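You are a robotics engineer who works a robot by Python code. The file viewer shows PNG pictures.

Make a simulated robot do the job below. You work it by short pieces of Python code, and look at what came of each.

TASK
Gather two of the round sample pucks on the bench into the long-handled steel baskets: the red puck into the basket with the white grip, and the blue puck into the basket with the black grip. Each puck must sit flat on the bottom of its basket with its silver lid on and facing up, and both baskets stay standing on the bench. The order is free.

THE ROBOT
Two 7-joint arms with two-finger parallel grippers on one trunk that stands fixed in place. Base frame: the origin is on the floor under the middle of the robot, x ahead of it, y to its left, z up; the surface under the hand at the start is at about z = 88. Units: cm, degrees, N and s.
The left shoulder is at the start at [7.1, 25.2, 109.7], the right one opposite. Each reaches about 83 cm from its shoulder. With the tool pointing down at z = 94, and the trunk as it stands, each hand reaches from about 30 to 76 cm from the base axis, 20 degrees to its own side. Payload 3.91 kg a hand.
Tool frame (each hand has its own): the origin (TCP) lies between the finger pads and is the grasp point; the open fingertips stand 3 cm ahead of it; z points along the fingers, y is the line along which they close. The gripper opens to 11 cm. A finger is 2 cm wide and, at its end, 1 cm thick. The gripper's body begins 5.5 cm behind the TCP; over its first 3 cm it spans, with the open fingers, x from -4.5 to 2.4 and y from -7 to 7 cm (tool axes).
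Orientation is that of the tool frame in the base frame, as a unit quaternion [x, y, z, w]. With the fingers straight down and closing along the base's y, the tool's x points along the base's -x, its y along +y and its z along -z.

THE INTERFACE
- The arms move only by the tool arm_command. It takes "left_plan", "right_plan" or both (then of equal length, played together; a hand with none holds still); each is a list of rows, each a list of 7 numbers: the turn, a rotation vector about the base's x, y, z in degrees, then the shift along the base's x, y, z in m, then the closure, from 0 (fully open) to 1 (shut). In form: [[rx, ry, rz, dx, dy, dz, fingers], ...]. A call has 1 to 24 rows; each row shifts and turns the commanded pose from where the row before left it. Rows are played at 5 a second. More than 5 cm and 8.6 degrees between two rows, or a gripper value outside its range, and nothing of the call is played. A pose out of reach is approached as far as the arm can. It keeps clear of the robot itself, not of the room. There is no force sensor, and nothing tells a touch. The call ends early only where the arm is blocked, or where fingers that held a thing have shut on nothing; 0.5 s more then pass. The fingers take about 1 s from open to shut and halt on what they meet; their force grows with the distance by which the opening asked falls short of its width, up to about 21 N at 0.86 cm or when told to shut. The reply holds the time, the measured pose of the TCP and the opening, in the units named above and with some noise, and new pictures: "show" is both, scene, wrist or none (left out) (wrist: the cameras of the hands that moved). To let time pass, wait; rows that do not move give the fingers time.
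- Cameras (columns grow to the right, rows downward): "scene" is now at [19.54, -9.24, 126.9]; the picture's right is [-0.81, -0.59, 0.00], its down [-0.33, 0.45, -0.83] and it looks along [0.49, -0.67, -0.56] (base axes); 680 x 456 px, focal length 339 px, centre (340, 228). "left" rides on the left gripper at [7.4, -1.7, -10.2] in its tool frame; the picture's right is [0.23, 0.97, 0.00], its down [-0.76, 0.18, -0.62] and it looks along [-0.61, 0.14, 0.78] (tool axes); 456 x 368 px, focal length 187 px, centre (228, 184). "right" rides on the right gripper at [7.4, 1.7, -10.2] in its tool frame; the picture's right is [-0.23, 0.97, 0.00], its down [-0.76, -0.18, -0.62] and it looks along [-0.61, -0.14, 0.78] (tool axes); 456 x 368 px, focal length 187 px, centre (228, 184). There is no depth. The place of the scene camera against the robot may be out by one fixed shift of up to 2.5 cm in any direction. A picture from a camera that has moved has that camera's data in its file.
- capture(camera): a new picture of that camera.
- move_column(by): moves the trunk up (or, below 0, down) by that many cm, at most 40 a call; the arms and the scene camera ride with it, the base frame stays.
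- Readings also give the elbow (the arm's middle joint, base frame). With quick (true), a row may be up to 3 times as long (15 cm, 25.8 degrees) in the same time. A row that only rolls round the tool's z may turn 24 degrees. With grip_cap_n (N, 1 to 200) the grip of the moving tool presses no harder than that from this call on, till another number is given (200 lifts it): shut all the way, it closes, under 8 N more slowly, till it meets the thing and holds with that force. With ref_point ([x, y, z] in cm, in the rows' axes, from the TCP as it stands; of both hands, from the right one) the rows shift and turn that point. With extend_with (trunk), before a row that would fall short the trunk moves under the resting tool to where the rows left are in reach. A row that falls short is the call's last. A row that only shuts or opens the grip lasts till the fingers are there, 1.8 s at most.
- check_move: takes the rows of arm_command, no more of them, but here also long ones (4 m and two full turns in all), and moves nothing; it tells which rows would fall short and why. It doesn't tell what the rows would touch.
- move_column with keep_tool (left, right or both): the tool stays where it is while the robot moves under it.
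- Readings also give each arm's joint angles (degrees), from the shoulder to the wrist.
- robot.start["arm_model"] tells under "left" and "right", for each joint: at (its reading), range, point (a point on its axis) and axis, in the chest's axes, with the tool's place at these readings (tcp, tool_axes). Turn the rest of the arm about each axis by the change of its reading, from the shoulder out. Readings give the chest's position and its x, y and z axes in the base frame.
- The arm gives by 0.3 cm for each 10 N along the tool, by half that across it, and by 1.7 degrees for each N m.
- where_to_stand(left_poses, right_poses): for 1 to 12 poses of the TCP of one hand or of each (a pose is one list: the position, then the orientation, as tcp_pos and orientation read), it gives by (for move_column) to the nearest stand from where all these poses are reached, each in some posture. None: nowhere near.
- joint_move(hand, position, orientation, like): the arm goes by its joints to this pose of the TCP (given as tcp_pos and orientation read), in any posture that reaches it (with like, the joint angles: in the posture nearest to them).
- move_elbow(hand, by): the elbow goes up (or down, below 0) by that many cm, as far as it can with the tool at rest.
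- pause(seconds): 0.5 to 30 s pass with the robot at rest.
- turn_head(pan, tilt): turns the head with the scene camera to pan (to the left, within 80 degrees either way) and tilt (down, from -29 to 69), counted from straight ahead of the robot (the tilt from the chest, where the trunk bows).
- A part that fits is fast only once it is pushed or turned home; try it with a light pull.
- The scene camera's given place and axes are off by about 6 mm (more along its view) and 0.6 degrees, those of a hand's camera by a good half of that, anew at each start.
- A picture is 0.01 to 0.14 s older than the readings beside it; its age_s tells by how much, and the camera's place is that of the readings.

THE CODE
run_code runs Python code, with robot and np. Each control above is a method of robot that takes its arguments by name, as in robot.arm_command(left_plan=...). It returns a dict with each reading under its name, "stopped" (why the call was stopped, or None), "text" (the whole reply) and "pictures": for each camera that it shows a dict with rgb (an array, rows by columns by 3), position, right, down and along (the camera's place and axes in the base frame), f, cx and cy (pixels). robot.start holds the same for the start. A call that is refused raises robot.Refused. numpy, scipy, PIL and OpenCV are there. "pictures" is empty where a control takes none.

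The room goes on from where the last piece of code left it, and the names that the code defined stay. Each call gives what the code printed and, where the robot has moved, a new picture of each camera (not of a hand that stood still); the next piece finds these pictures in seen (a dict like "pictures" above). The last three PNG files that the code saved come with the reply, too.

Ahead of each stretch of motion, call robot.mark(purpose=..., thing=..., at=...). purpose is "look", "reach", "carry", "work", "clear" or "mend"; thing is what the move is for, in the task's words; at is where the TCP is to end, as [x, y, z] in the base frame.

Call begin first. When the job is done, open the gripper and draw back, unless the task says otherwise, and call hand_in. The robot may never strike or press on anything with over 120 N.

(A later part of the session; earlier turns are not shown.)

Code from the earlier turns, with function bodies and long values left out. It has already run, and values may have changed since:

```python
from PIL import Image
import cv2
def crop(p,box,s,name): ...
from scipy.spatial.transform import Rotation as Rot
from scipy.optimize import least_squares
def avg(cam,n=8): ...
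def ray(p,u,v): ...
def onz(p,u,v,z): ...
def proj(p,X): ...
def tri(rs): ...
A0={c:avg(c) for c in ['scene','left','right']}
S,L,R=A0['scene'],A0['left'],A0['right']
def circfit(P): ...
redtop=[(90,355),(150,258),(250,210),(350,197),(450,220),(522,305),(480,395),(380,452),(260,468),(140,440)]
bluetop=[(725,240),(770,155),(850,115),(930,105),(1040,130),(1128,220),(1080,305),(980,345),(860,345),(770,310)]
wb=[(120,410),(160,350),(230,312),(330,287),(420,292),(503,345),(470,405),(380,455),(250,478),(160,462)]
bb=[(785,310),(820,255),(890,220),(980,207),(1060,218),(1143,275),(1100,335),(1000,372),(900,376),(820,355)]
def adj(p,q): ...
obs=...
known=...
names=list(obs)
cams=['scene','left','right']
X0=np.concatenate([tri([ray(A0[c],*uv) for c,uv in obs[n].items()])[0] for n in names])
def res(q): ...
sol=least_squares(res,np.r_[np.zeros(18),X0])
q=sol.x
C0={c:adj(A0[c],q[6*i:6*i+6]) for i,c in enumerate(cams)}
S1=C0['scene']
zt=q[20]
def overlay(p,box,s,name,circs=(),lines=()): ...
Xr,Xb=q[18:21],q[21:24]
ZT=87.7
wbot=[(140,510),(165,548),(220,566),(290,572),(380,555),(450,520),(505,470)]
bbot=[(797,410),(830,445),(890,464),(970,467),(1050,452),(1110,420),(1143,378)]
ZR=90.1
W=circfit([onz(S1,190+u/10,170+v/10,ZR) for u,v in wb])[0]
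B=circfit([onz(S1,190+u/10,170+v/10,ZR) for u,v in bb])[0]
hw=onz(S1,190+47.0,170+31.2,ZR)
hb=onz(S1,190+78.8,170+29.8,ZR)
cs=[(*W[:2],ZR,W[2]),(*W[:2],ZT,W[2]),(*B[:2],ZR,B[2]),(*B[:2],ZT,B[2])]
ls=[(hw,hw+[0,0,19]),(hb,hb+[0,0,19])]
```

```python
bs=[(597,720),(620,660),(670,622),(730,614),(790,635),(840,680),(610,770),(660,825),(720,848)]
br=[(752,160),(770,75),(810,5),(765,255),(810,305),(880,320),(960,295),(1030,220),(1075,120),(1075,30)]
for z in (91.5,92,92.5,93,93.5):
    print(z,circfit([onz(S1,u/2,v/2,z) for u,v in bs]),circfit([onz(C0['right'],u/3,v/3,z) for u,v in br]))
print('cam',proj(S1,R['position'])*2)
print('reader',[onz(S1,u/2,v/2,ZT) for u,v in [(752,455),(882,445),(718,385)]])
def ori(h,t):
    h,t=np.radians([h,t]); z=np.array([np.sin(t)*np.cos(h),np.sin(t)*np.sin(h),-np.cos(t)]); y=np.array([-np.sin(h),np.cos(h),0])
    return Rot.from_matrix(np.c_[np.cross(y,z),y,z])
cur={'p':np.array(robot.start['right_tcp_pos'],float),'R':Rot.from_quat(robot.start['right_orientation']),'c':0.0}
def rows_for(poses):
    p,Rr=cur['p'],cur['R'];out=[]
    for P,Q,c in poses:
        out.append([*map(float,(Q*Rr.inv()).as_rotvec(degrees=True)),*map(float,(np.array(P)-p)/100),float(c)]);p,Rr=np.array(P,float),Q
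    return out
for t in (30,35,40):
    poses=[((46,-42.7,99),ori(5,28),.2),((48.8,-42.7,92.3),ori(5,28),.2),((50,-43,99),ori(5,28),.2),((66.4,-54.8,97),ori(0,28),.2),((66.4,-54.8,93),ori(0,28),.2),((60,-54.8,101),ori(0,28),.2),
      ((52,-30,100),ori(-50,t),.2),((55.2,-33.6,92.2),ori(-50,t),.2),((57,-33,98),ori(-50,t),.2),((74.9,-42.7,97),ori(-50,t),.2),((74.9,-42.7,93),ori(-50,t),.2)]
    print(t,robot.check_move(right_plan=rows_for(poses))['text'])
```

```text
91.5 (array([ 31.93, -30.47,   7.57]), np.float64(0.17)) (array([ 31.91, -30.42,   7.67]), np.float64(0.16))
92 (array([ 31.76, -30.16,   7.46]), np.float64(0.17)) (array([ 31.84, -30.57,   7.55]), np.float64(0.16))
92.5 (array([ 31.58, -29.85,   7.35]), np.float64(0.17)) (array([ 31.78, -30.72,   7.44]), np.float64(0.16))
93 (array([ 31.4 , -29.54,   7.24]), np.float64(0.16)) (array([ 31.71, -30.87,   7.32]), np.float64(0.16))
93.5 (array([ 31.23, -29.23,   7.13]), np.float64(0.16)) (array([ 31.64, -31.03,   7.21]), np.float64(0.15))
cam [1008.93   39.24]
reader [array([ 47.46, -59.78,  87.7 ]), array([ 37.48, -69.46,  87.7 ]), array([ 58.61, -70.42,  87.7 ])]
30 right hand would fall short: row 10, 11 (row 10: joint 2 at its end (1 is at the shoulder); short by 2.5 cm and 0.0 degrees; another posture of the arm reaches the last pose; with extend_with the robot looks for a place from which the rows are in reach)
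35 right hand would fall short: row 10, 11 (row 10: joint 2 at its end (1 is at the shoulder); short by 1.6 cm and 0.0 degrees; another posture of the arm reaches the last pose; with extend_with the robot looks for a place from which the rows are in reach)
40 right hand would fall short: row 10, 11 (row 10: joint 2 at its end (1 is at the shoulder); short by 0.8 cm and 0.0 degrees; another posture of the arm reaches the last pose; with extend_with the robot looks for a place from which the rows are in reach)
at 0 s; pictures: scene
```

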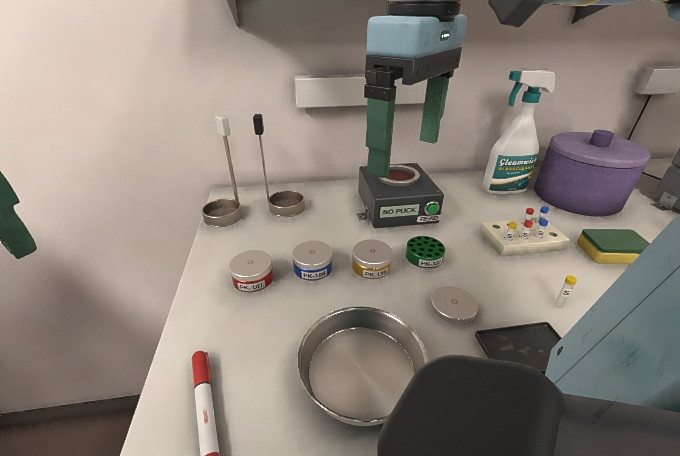

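```python
def tcp_for(xy,zlow,h,t,back=0.3):
    # lowest fingertip corner (tool x=+1,z=+3) sits 'back' cm behind the puck's centre plane, at height zlow
    Q=ori(h,t); f=np.array([np.cos(np.radians(h)),np.sin(np.radians(h)),0])
    return np.array([xy[0],xy[1],zlow])-back*f-Q.apply([1,0,3]),Q
for h in (-40,-50,-60):
  for t in (30,35,40,45):
    a=tcp_for(Xb,89.1,5,28);b=tcp_for((67.6,-54.8),90,0,28);c=tcp_for(Xr,89.1,h,t);d=tcp_for((75.8,-43.8),90,h,t)
    up=lambda a,z:(a[0]+[0,0,z],a[1],.2)
    poses=[up(a,6),up(a,0),up(a,6),up(b,4),up(b,0),up(b,6),up(c,6),up(c,0),up(c,4),up(d,3),up(d,0)]
    print(h,t,d[0],robot.check_move(right_plan=rows_for(poses))['text'][:150], robot.where_to_stand(right_poses=[[*map(float,P),*map(float,Q.as_quat())] for P,Q,_ in poses])['text'])
```

```text
-40 30 [ 75.08 -43.2   93.1 ] right hand would fall short: row 10, 11 (row 10: joint 2 at its end (1 is at the shoulder); short by 0.7 cm and 0.0 degrees; another posture of the ar by: None
-40 35 [ 74.88 -43.03  93.03] every row is in reach by: 0.0
-40 40 [ 74.68 -42.86  92.94] every row is in reach by: -10.0
-40 45 [ 74.49 -42.7   92.83] every row is in reach by: -10.0
-50 30 [ 75.2  -43.08  93.1 ] right hand would fall short: row 10, 11 (row 10: joint 2 at its end (1 is at the shoulder); short by 2.7 cm and 0.0 degrees; another posture of the ar by: None
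-50 35 [ 75.03 -42.88  93.03] right hand would fall short: row 10, 11 (row 10: joint 2 at its end (1 is at the shoulder); short by 1.7 cm and 0.0 degrees; another posture of the ar by: None
-50 40 [ 74.86 -42.68  92.94] right hand would fall short: row 10, 11 (row 10: joint 2 at its end (1 is at the shoulder); short by 0.7 cm and 0.0 degrees; another posture of the ar by: -10.0
-50 45 [ 74.7  -42.49  92.83] every row is in reach by: -10.0
-60 30 [ 75.33 -42.99  93.1 ] right hand would fall short: row 10, 11 (row 10: joint 2 at its end (1 is at the shoulder); short by 4.9 cm and 0.0 degrees; another posture of the ar by: None
-60 35 [ 75.2  -42.76  93.03] right hand would fall short: row 10, 11 (row 10: joint 2 at its end (1 is at the shoulder); short by 4.2 cm and 0.0 degrees; another posture of the ar by: None
-60 40 [ 75.07 -42.53  92.94] right hand would fall short: row 10, 11 (row 10: joint 2 at its end (1 is at the shoulder); short by 3.8 cm and 0.0 degrees; another posture of the ar by: None
-60 45 [ 74.94 -42.32  92.83] right hand would fall short: row 10, 11 (row 10: joint 2 at its end (1 is at the shoulder); short by 3.4 cm and 0.0 degrees; another posture of the ar by: -10.0
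at 0 s; pictures: scene
```

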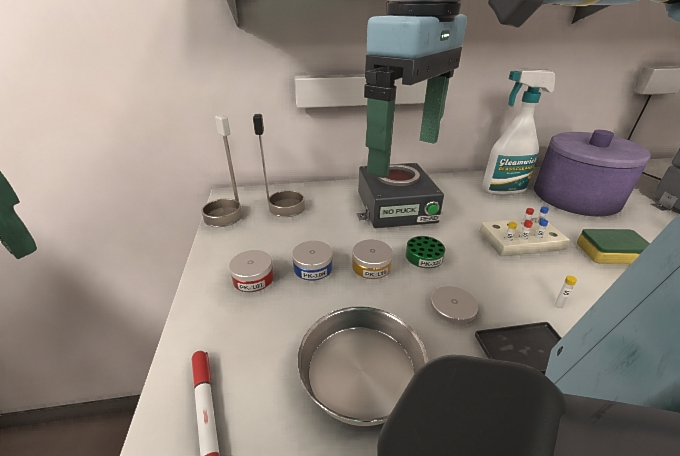

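```python
from scipy.spatial.transform import Slerp
from math import comb
def path(ctrl,Q,c,n,rot_span=(0,1),c_span=(0,1)):
    pts=np.array([cur['p']]+[np.array(p,float) for p in ctrl]); k=len(pts)-1
    ts=np.linspace(0,1,400); Bz=sum(comb(k,i)*((1-ts)**(k-i)*ts**i)[:,None]*pts[i] for i in range(k+1))
    s=np.r_[0,np.cumsum(np.linalg.norm(np.diff(Bz,axis=0),axis=1))]; s/=max(s[-1],1e-9)
    sl=Slerp([0,1],Rot.concatenate([cur['R'],Q])); out=[]
    for i in range(1,n+1):
        u=0.5-0.5*np.cos(np.pi*i/n)
        f=lambda sp:float(np.clip((u-sp[0])/(sp[1]-sp[0]),0,1))
        out.append((np.array([np.interp(u,s,Bz[:,j]) for j in range(3)]),sl(f(rot_span)),cur['c']+(c-cur['c'])*f(c_span)))
    return out
def go(poses,**kw):
    global last
    r=robot.arm_command(right_plan=rows_for(poses),**kw); last=r
    if r['stopped'] is None: cur.update(p=np.array(poses[-1][0],float),R=poses[-1][1],c=poses[-1][2])
    else: cur.update(p=np.array(r['right_tcp_pos'],float),R=Rot.from_quat(r['right_orientation']),c=poses[-1][2])
    print(r['text']); print('cmd',cur['p'],'rot err',(Rot.from_quat(r['right_orientation'])*cur['R'].inv()).as_rotvec(degrees=True))
    return r
G,Q=tcp_for(Xb,89.0,5,28)
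pre=G-Q.apply([0,0,5.5])
robot.mark(purpose='reach',thing='blue puck',at=[float(v) for v in G])
go(path([pre-Q.apply([0,0,7]),pre],Q,0.17,10))
A1={c:avg(c) for c in ['scene','right']}
crop(A1['right'],(0,0,456,368),3,'a.png')
```

```text
clock: 2.4
left_tcp_pos: [42.92, -4.79, 117.42]
left_orientation: [0.0, 1.0, -0.001, 0.0]
left_finger_gap: 11.0
left_joint angles: [147.3, 1.9, -76.8, 77.0, -65.2, 108.3, -97.5]
left_elbow: [36.22, 23.2, 125.92]
right_tcp_pos: [46.53, -43.08, 96.99]
right_orientation: [-0.044, 0.969, 0.012, 0.243]
right_finger_gap: 9.19
right_joint angles: [27.9, 95.4, 6.2, 122.9, 82.6, -65.8, 31.2]
right_elbow: [10.23, -58.28, 113.16]
right joints allow a turn about the tool's z of: [140.0, -200.0]
trunk travel left (down, up): [-36.1, 15.3]
chest position: [5.41, -0.04, 110.78]
chest axes: [[0.8662, 0.0, -0.4997], [0.0, 1.0, 0.0], [0.4997, 0.0, 0.8662]]
head pan, tilt: [-54.1, 34.0]
cmd [ 46.54 -42.96  96.97] rot err [ 0.12 -0.15  0.23]
at 2 s; pictures: scene, right, a.png
```

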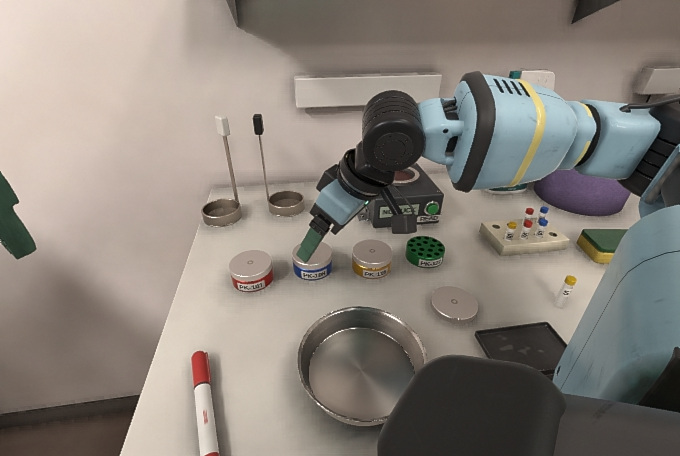

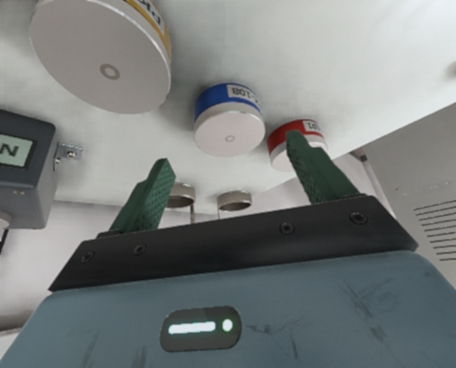

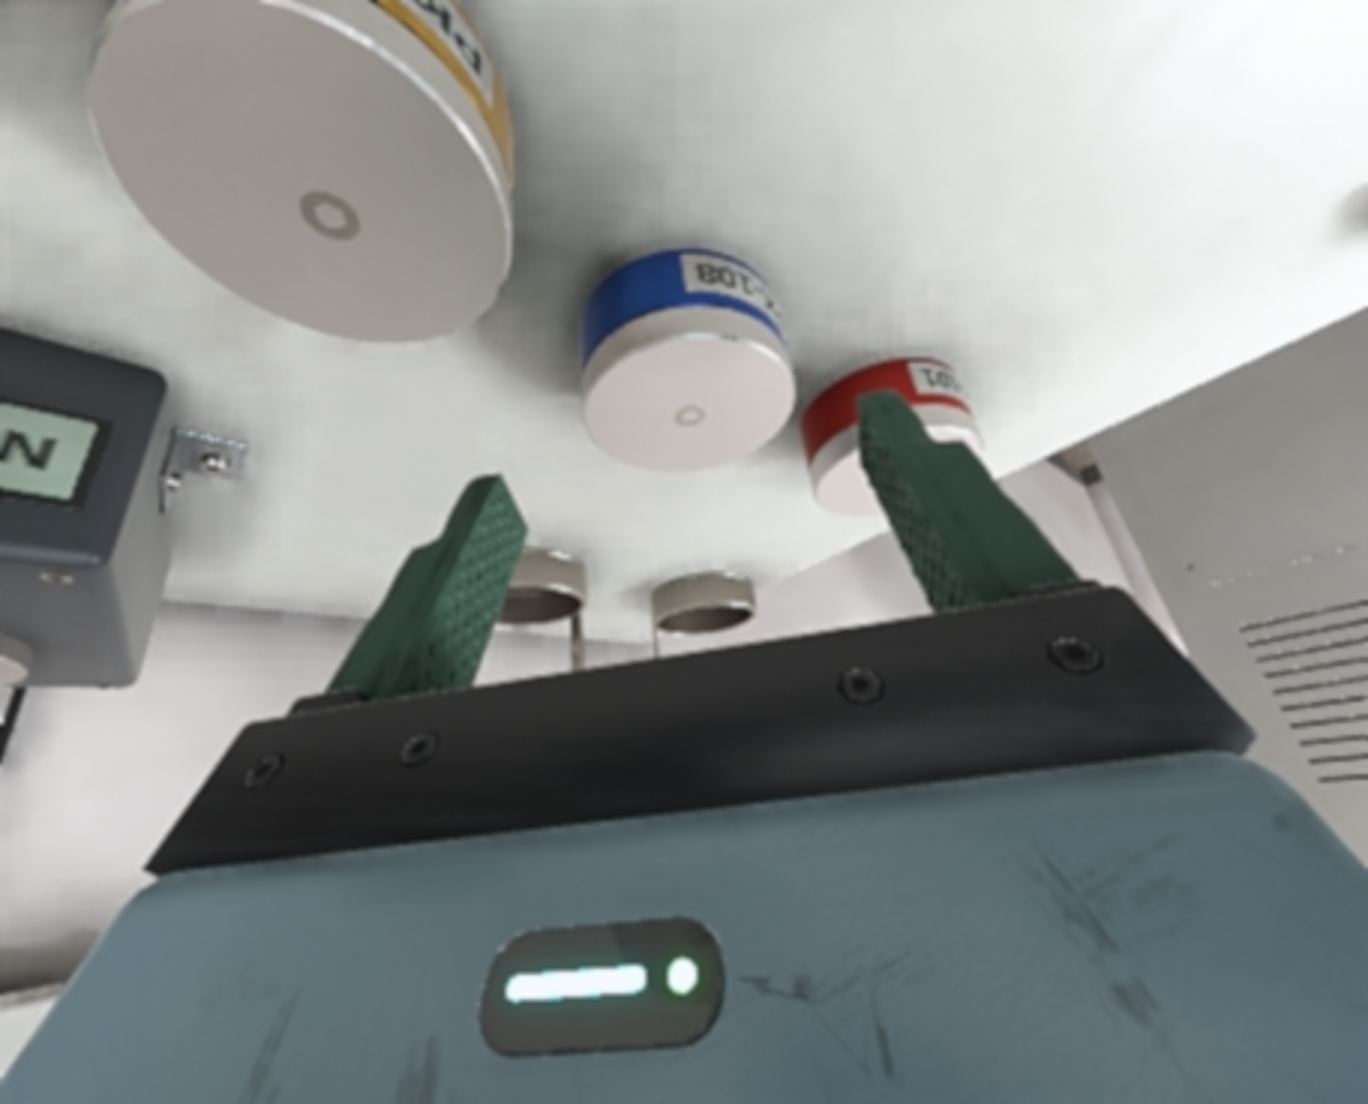

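```python
R1=A1['right']; T1=(np.array(last['right_tcp_pos']),Rot.from_quat(last['right_orientation']))
crop(R1,(185,75,335,180),9,'a.png')
crop(R1,(140,150,270,230),10,'b.png')
crop(A1['scene'],(280,160,430,290),8,'c.png')
for sy in (-1,1):
  for sx in (-1,1): print(sx,sy,proj(R1,T1[0]+T1[1].apply([sx,sy*4.595,3])))
```

```text
-1 -1 [179.53 177.92]
1 -1 [169.96 158.66]
-1 1 [286.59 157.04]
1 1 [285.56 134.09]
at 2 s; pictures: a.png, b.png, c.png
```

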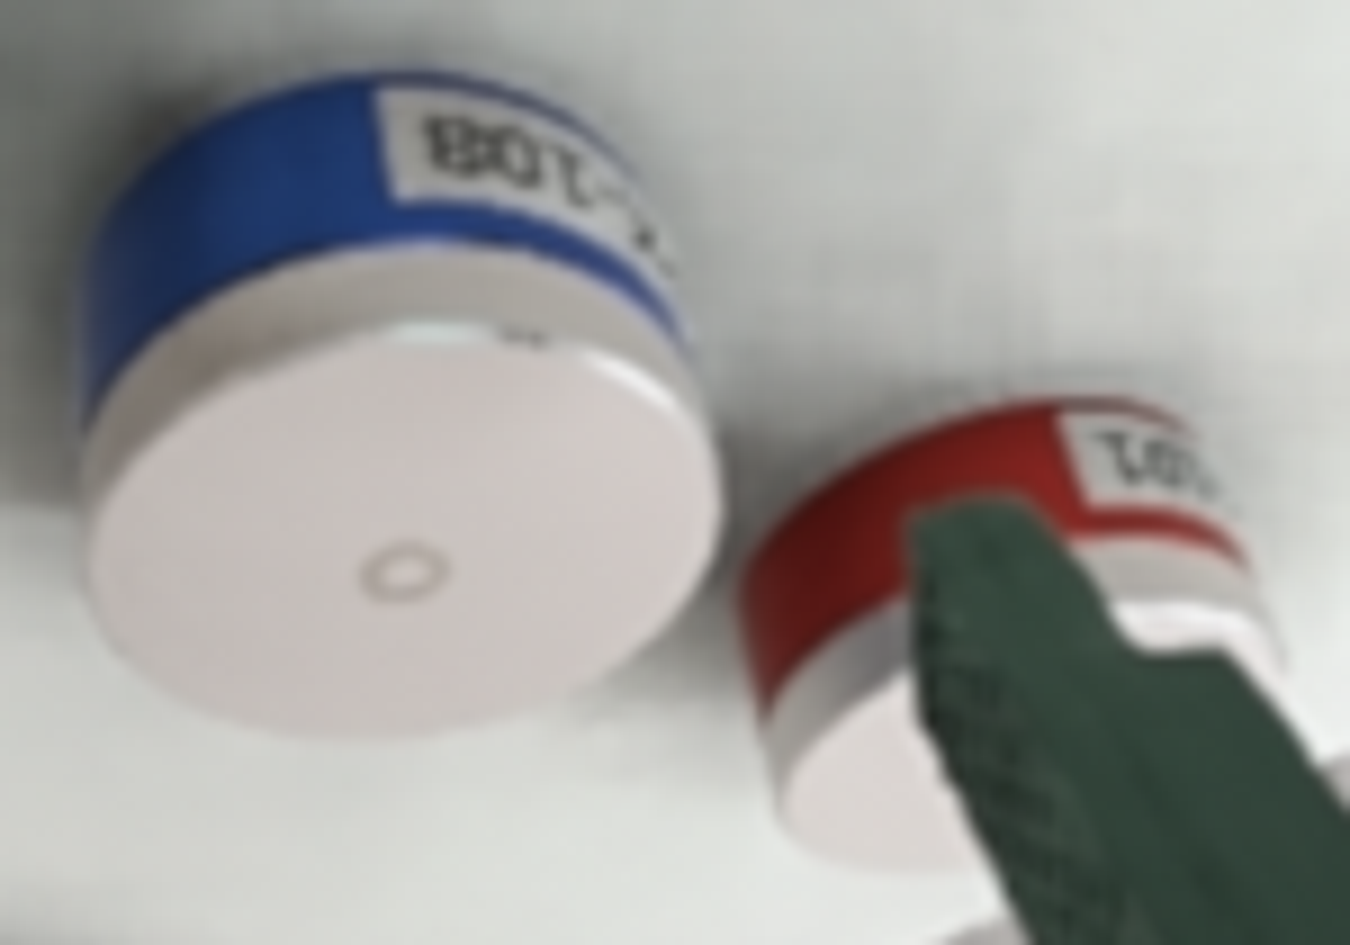

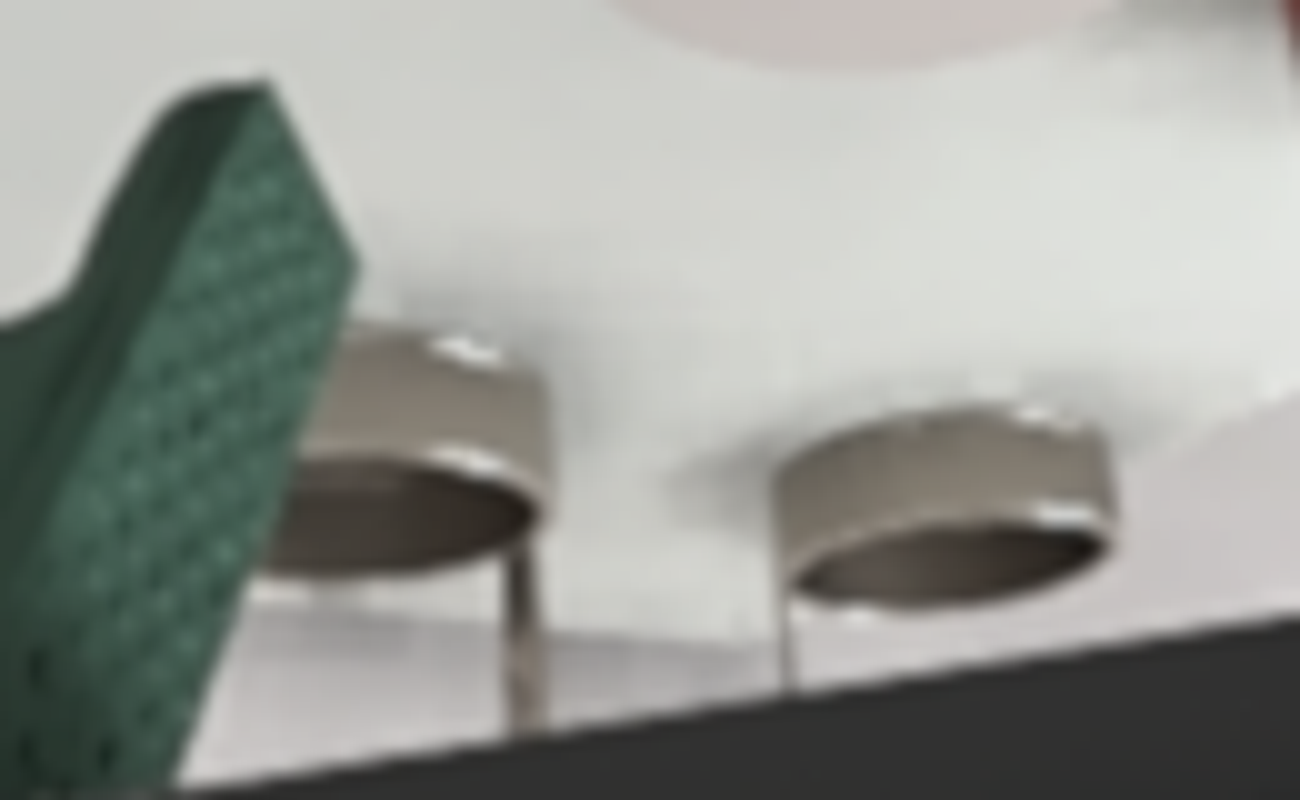

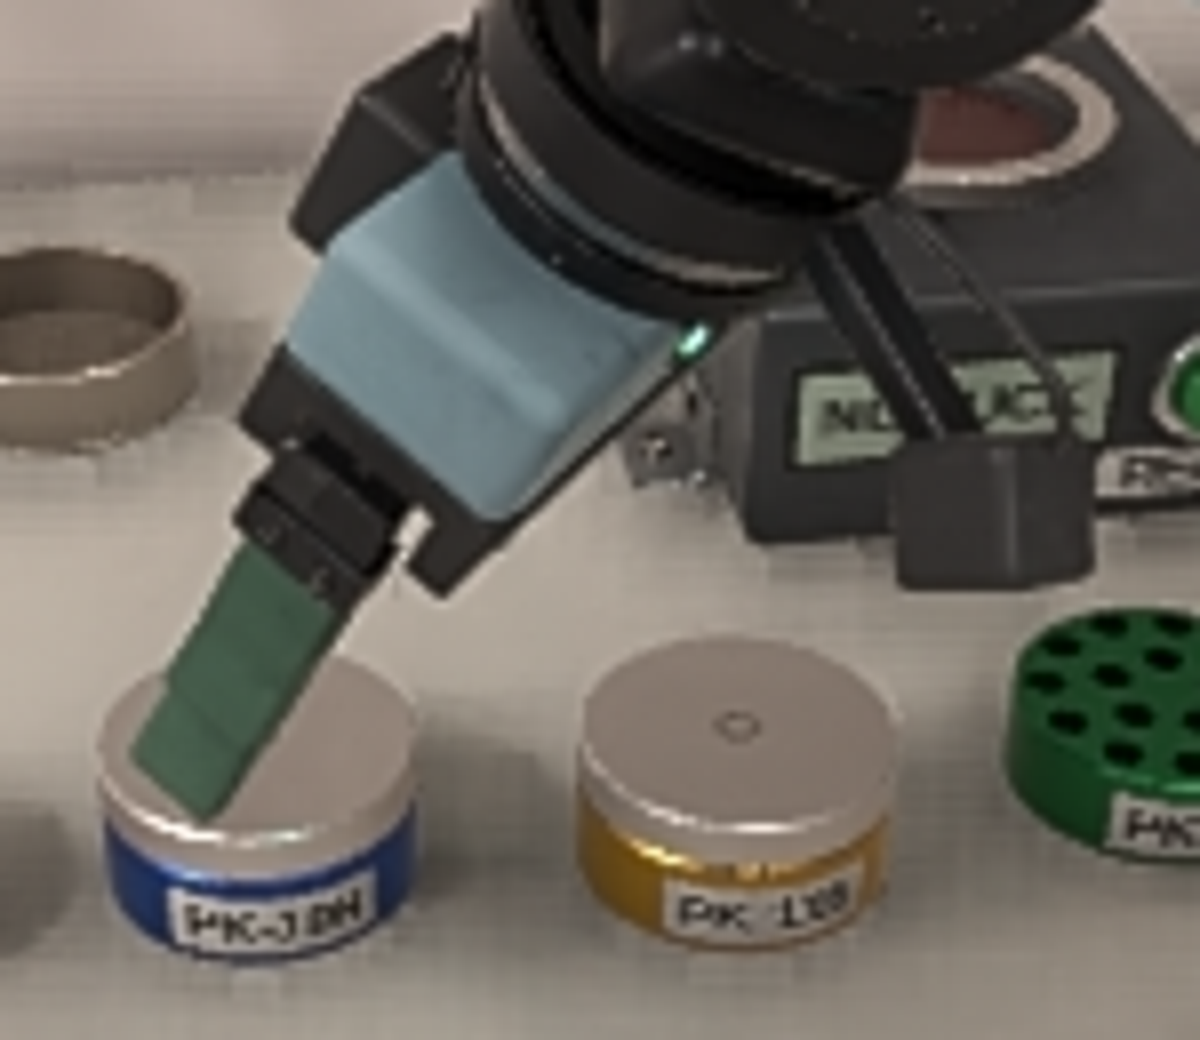

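```python
def adjc(p,q):
    M=np.c_[p['right'],p['down'],p['along']]; U,_,Vt=np.linalg.svd(M); M=U@Vt
    o=dict(p); o['position']=p['position']+M@q[:3]; M2=M@Rot.from_rotvec(np.radians(q[3:6])).as_matrix()
    o['right'],o['down'],o['along']=M2.T; return o
V={'S0':('scene',S),'L0':('left',L),'R0':('right',R),'R1':('right',R1)}
par=dict(scene=np.zeros(6),left=np.zeros(6),right=np.zeros(6),red=Xr[:2].copy(),blue=Xb[:2].copy(),yel=np.array([41.93,-48.93]),lid=np.array([26.88,-48.15,88.8]),
  W=np.array([75.8,-43.8]),B=np.array([67.6,-54.8]),zt=np.array([87.7]),pd=np.array([3.35,3.35,2.2]),bd=np.array([3.85,2.25,3.6]),ha=np.array([-97.,42.,3.8]))
pri=dict(scene=np.array([1.5,1.5,1.5,.5,.5,.5]),left=np.array([.25,.25,.4,.3,.3,.3]),right=np.array([.25,.25,.4,.3,.3,.3]))
top=lambda n:(lambda P:np.r_[P[n],P['zt'][0]+P['pd'][1]])
fix=lambda X:(lambda P:np.array(X,float))
PT=[];CI=[]
for n in ('red','blue','yel'):
    for c,uv in obs[n].items(): PT.append(({'scene':'S0','left':'L0','right':'R0'}[c],top(n),uv,.3))
for c,uv in obs['lid'].items(): PT.append(({'scene':'S0','right':'R0'}[c],lambda P:P['lid'],uv,.3))
for c,X,uv in known: PT.append(('S0',fix(X),uv,1.5))
PT+=[('R1',top('blue'),(185+404/9,75+572/9),.3),('R1',top('yel'),(330/3,216/3),.6)]
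tp=lambda T,x:fix(T[0]+T[1].apply(x))
for x,uv in [((-1,-4.595,3),(176,176.3)),((1,-4.595,3),(166.9,157.6)),((1,4.595,3),(285.7,132.2)),((-1,4.595,3),(287.1,154.5))]: PT.append(('R1',tp(T1,x),uv,.7))
for x,uv in [((-1,5.55,3),(280+128/8,160+765/8)),((1,5.55,3),(280+204/8,160+826/8))]: PT.append(('S0',tp(T1,x),uv,1.0))
def pc(n,k): return lambda P:(*P[n],P['zt'][0]+{'bot':0.03,'top':P['pd'][1]-0.03,'mid':P['pd'][2]}[k],P['pd'][0]-(0 if k=='mid' else .03))
def bc(n,k): return lambda P:(*P[n],P['zt'][0]+(0 if k=='bot' else P['bd'][1]),P['bd'][2 if k=='in' else 0])
cv=lambda pts,o,s:np.array(pts,float)/s+o
CI+=[('R1',pc('blue','bot'),cv([(120,215),(200,140),(300,88),(400,70),(500,85),(570,120)],(185,75),9),.5),
 ('R1',pc('blue','mid'),cv([(100,400),(170,320),(280,262),(420,240),(550,260),(640,310),(690,370)],(185,75),9),.5),
 ('R1',pc('blue','top'),cv([(88,590),(140,675),(240,725),(370,742),(500,725),(620,665),(700,575),(722,500)],(185,75),9),.5),
 ('R1',pc('red','bot'),cv([(760,550),(850,475),(950,425),(1050,400),(1120,397)],(185,75),9),.5),
 ('R1',pc('red','mid'),cv([(775,705),(830,640),(890,600),(1100,538),(1180,542),(1235,565)],(185,75),9),.5),
 ('R1',pc('red','top'),cv([(785,820),(830,860),(920,874)],(185,75),9),.5),
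 ('R1',pc('yel','top'),cv([(90,100),(125,195),(200,275),(300,328),(400,342),(470,320)],(0,0),3),1.),
 ('S0',pc('red','bot'),cv([(150,570),(200,605),(280,620),(380,605),(470,560)],(220,230),10),.5),
 ('S0',pc('blue','bot'),cv([(760,440),(830,490),(920,505),(1010,492),(1090,445)],(220,230),10),.5),
 ('S0',bc('W','top'),cv(wb,(190,170),10),.5),('S0',bc('B','top'),cv(bb,(190,170),10),.5),
 ('S0',bc('W','bot'),cv(wbot,(190,170),10),.5),('S0',bc('B','bot'),cv(bbot,(190,170),10),.5),
 ('S0',bc('W','in'),cv([(132,410),(170,450),(250,464),(350,452),(440,415),(495,350)],(190,170),10),.5),
 ('S0',bc('B','in'),cv([(797,308),(840,350),(930,368),(1030,355),(1100,320),(1131,275)],(190,170),10),.5),
 ('R1',bc('W','bot'),cv([(800,455),(870,422),(970,405),(1080,418)],(140,150),10),.5),
 ('R1',bc('W','in'),cv([(793,585),(860,548),(960,527),(1060,527),(1108,542),(1040,585),(930,607),(840,603)],(140,150),10),.5),
 ('R1',bc('W','top'),cv([(780,585),(1118,535)],(140,150),10),.3),
 ('R1',bc('B','bot'),cv([(360,320),(430,327),(520,360)],(140,150),10),.5),
 ('R1',bc('B','in'),cv([(320,457),(400,460),(480,480),(537,515),(480,555),(380,575),(280,575)],(140,150),10),.5),
 ('R1',bc('B','top'),cv([(552,512)],(140,150),10),.3),
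 ('L0',bc('W','bot'),cv([(500,485),(600,510),(700,565)],(0,120),10),.7),('L0',bc('W','top'),cv([(352,590),(380,670),(450,722),(510,745)],(0,120),10),.7),
 ('L0',bc('B','bot'),cv([(10,145),(90,200),(150,275),(168,330)],(0,120),10),.7),
 ('R0',bc('B','bot'),cv([(220,315),(310,288),(400,300)],(180,180),10),.7)]
HL=[('S0','W',0,cv([(470,300),(412,5)],(190,170),10)),('S0','B',1,cv([(785,280),(740,5)],(190,170),10)),('R1','W',0,cv([(787,660)],(140,150),10)),('R1','B',1,cv([(523,660)],(140,150),10)),('L0','W',0,cv([(330,625),(20,868)],(0,120),10))]
tt=np.linspace(0,2*np.pi,181)
def cdist(p,c,uv):
    E=proj(p,np.c_[c[0]+c[3]*np.cos(tt),c[1]+c[3]*np.sin(tt),c[2]+0*tt])
    mid=(E[1:]+E[:-1])/2; d=np.diff(E,axis=0); d/=np.linalg.norm(d,axis=1)[:,None]
    i=np.argmin(((uv[:,None]-mid[None])**2).sum(-1),1); w=uv-mid[i]
    return w[:,0]*d[i,1]-w[:,1]*d[i,0]
def views(P): return {k:(adjc(adjc(p,P[c]),P['v'+k]) if 'v'+k in P else adjc(p,P[c])) for k,(c,p) in V.items()}
def fit(show=None):
    global par,VC
    keys=list(par); idx=np.cumsum([0]+[len(par[k]) for k in keys])
    un=lambda x:{k:x[idx[i]:idx[i+1]] for i,k in enumerate(keys)}
    def parts(x):
        P=un(x); C=views(P); r=[P[k]/s for k,s in pri.items()]+[[(P['ha'][2]-P['bd'][0]+0.05)/.15]]
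        r+=[(proj(C[v],f(P))-uv)/s for v,f,uv,s in PT]
        r+=[cdist(C[v],f(P),uv)/s for v,f,uv,s in CI]
        for v,n,i,uv in HL:
            a=np.radians(P['ha'][i]); h=P[n]+P['ha'][2]*np.array([np.cos(a),np.sin(a)])
            E=proj(C[v],[[*h,90],[*h,95]]); d=E[1]-E[0]; d/=np.linalg.norm(d); w=uv-E[0]; r.append((w[:,0]*d[1]-w[:,1]*d[0])/.4)
        return r
    s=least_squares(lambda x:np.concatenate(parts(x)),np.concatenate([par[k] for k in keys]),loss='soft_l1',f_scale=1.5)
    par=un(s.x); sd=un(np.sqrt(np.diag(np.linalg.pinv(s.jac.T@s.jac)))); VC=views(par)
    for k in (show or keys): print(k,par[k],'+-',sd[k])
    print('rms',np.sqrt((s.fun**2).mean()),np.array([np.abs(r).max() for r in parts(s.x)]).round(1))
fit()
```

```text
scene [-0.06  0.66  0.6   0.24 -0.36 -0.15] +- [0.17 0.16 0.17 0.17 0.18 0.14]
left [ 0.02  0.05 -0.27 -0.03 -0.05 -0.02] +- [0.18 0.18 0.23 0.19 0.19 0.2 ]
right [ 0.04  0.08  0.42  0.    0.3  -0.12] +- [0.04 0.05 0.07 0.1  0.1  0.16]
red [ 56.04 -34.62] +- [0.1  0.05]
blue [ 49.83 -42.52] +- [0.08 0.03]
yel [ 41.98 -48.73] +- [0.07 0.06]
lid [ 27.13 -48.07  89.02] +- [0.08 0.1  0.16]
W [ 75.77 -43.8 ] +- [0.21 0.07]
B [ 67.46 -54.59] +- [0.18 0.09]
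zt [88.] +- [0.07]
pd [3.29 3.34 2.19] +- [0.03 0.04 0.03]
bd [3.83 2.3  3.49] +- [0.03 0.04 0.04]
ha [-99.24  40.6    3.82] +- [2.52 2.91 0.07]
rms 0.6681248392417606 [0.7 0.7 1.  0.3 0.8 0.5 0.5 0.4 0.2 0.5 0.4 0.5 0.3 0.2 0.1 0.6 0.5 0.2
 1.1 0.4 1.1 1.1 0.7 1.4 1.2 0.9 2.  1.  1.  1.6 0.5 0.6 1.1 0.5 0.8 1.
 1.  1.4 1.  2.5 1.6 0.7 1.9 0.1 0.8 1.7 0.4 0.5 0.9 0.4 1.2 0.3 1.2 0.1
 0.1 1.1]
at 2 s; pictures: none, as the robot has not moved
```

```python
G,Q=tcp_for(par['blue'],89.52,5,28,0.28)
robot.mark(purpose='reach',thing='blue puck',at=[float(v) for v in G])
ps=path([G],Q,0.22,6)
go(ps+[(G,Q,0.22),(G,Q,1.0)])
A2={c:avg(c) for c in ['scene','right']}; R2=A2['right']; T2=(np.array(last['right_tcp_pos']),Rot.from_quat(last['right_orientation']))
overlay(adjc(R2,par['right']),(140,100,320,240),7,'a.png',[pc('blue',k)(par) for k in ('bot','mid','top')])
crop(A2['scene'],(270,190,420,320),8,'c.png')
```

```text
clock: 4.9
left_tcp_pos: [42.93, -4.78, 117.41]
left_orientation: [0.0, 1.0, -0.001, 0.0]
left_finger_gap: 11.0
left_joint angles: [147.3, 1.9, -76.8, 77.0, -65.2, 108.3, -97.5]
left_elbow: [36.22, 23.2, 125.92]
right_tcp_pos: [49.07, -42.53, 92.72]
right_orientation: [-0.042, 0.969, 0.01, 0.244]
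right_finger_gap: 6.59
right_joint angles: [7.8, 105.9, 12.5, 119.3, 81.1, -49.7, 36.1]
right_elbow: [13.62, -57.1, 117.65]
right joints allow a turn about the tool's z of: [130.0, -210.0]
trunk travel left (down, up): [-36.1, 15.3]
chest position: [5.42, -0.03, 110.78]
chest axes: [[0.8662, 0.0, -0.4997], [0.0, 1.0, 0.0], [0.4997, 0.0, 0.8662]]
head pan, tilt: [-54.1, 34.0]
cmd [ 49.03 -42.59  92.64] rot err [-0.04 -0.27 -0.05]
at 5 s; pictures: scene, right, a.png, c.png
```

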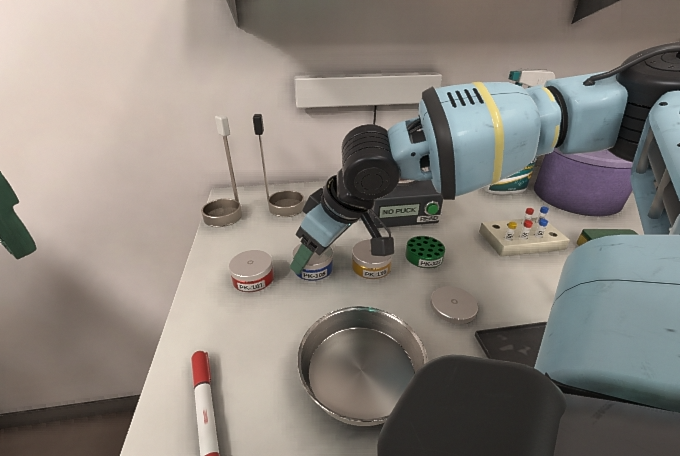

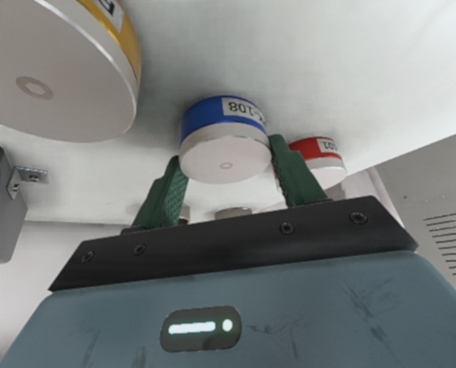

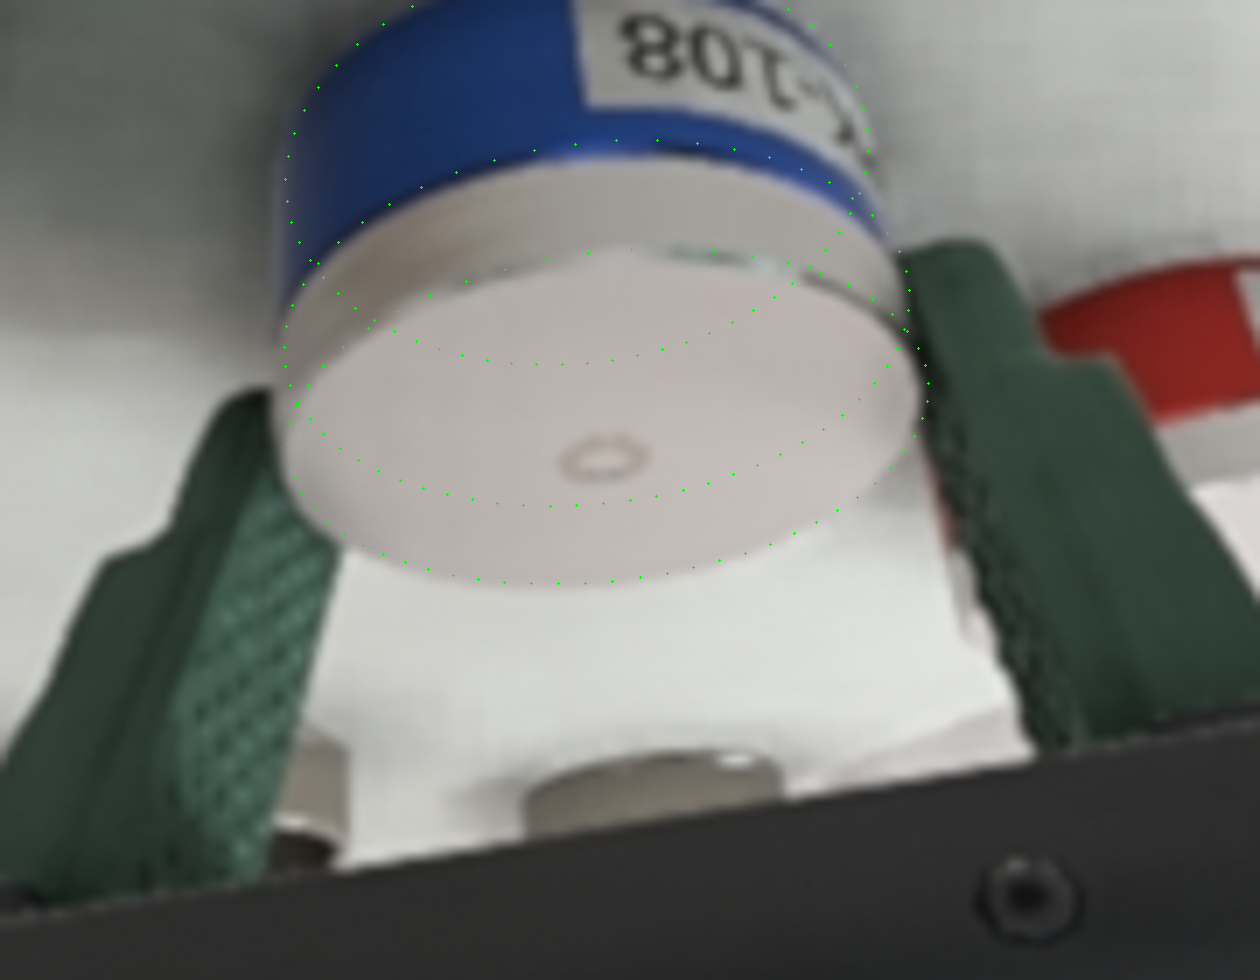

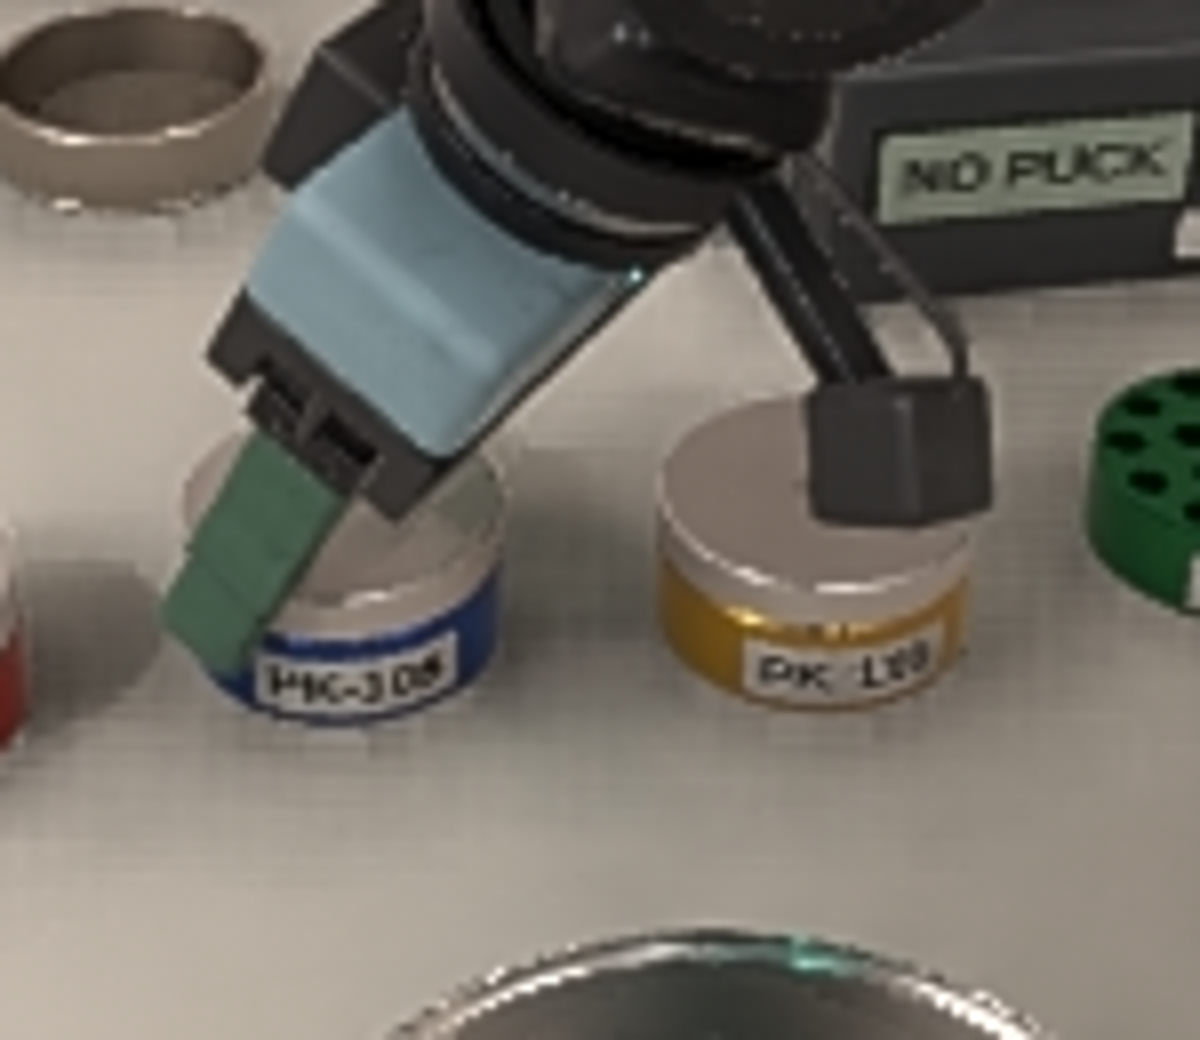

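```python
offB=T2[1].inv().apply(np.r_[par['blue'],par['zt']]-T2[0]); print(offB); offB[1]=0
Q=ori(5,28)
H=np.r_[par['B']+[-0.4,-0.3],91.9]-Q.apply(offB)
robot.mark(purpose='carry',thing='blue puck',at=[float(v) for v in np.r_[par['B'],88.8]-Q.apply(offB)])
ps=path([cur['p']+[0,0,7],H+[-5,3,3],H],Q,1.0,14)
print(robot.check_move(right_plan=rows_for(ps))['text'])
go(ps)
A3={c:avg(c) for c in ['scene','right','left']}; R3=A3['right']; T3=(np.array(last['right_tcp_pos']),Rot.from_quat(last['right_orientation']))
pk=T3[0]+T3[1].apply(offB)
overlay(adjc(R3,par['right']),(150,50,300,200),8,'a.png',[(*pk[:2],pk[2]+d,3.3) for d in (0,3.3)]+[bc('B',k)(par) for k in ('bot','top')])
crop(R3,(150,50,300,200),8,'b.png')
crop(A3['scene'],(230,100,360,230),8,'c.png')
```

```text
[ 1.56 -0.05  4.52]
every row is in reach
clock: 8.2
left_tcp_pos: [42.93, -4.79, 117.42]
left_orientation: [0.0, 1.0, -0.001, 0.0]
left_finger_gap: 11.0
left_joint angles: [147.3, 1.9, -76.8, 77.0, -65.2, 108.3, -97.5]
left_elbow: [36.22, 23.2, 125.92]
right_tcp_pos: [66.32, -54.94, 96.37]
right_orientation: [-0.044, 0.969, 0.01, 0.242]
right_finger_gap: 6.59
right_joint angles: [-31.1, 127.6, 39.5, 58.2, 125.6, -50.1, -13.2]
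right_elbow: [27.45, -50.32, 117.91]
right joints allow a turn about the tool's z of: [200.0, -160.0]
trunk travel left (down, up): [-36.1, 15.3]
chest position: [5.42, -0.04, 110.78]
chest axes: [[0.8662, 0.0001, -0.4997], [0.0, 1.0, 0.0001], [0.4997, -0.0001, 0.8662]]
head pan, tilt: [-54.1, 34.0]
cmd [ 66.32 -54.95  96.62] rot err [-0.11 -0.05  0.17]
at 8 s; pictures: scene, right, a.png, b.png, c.png
```

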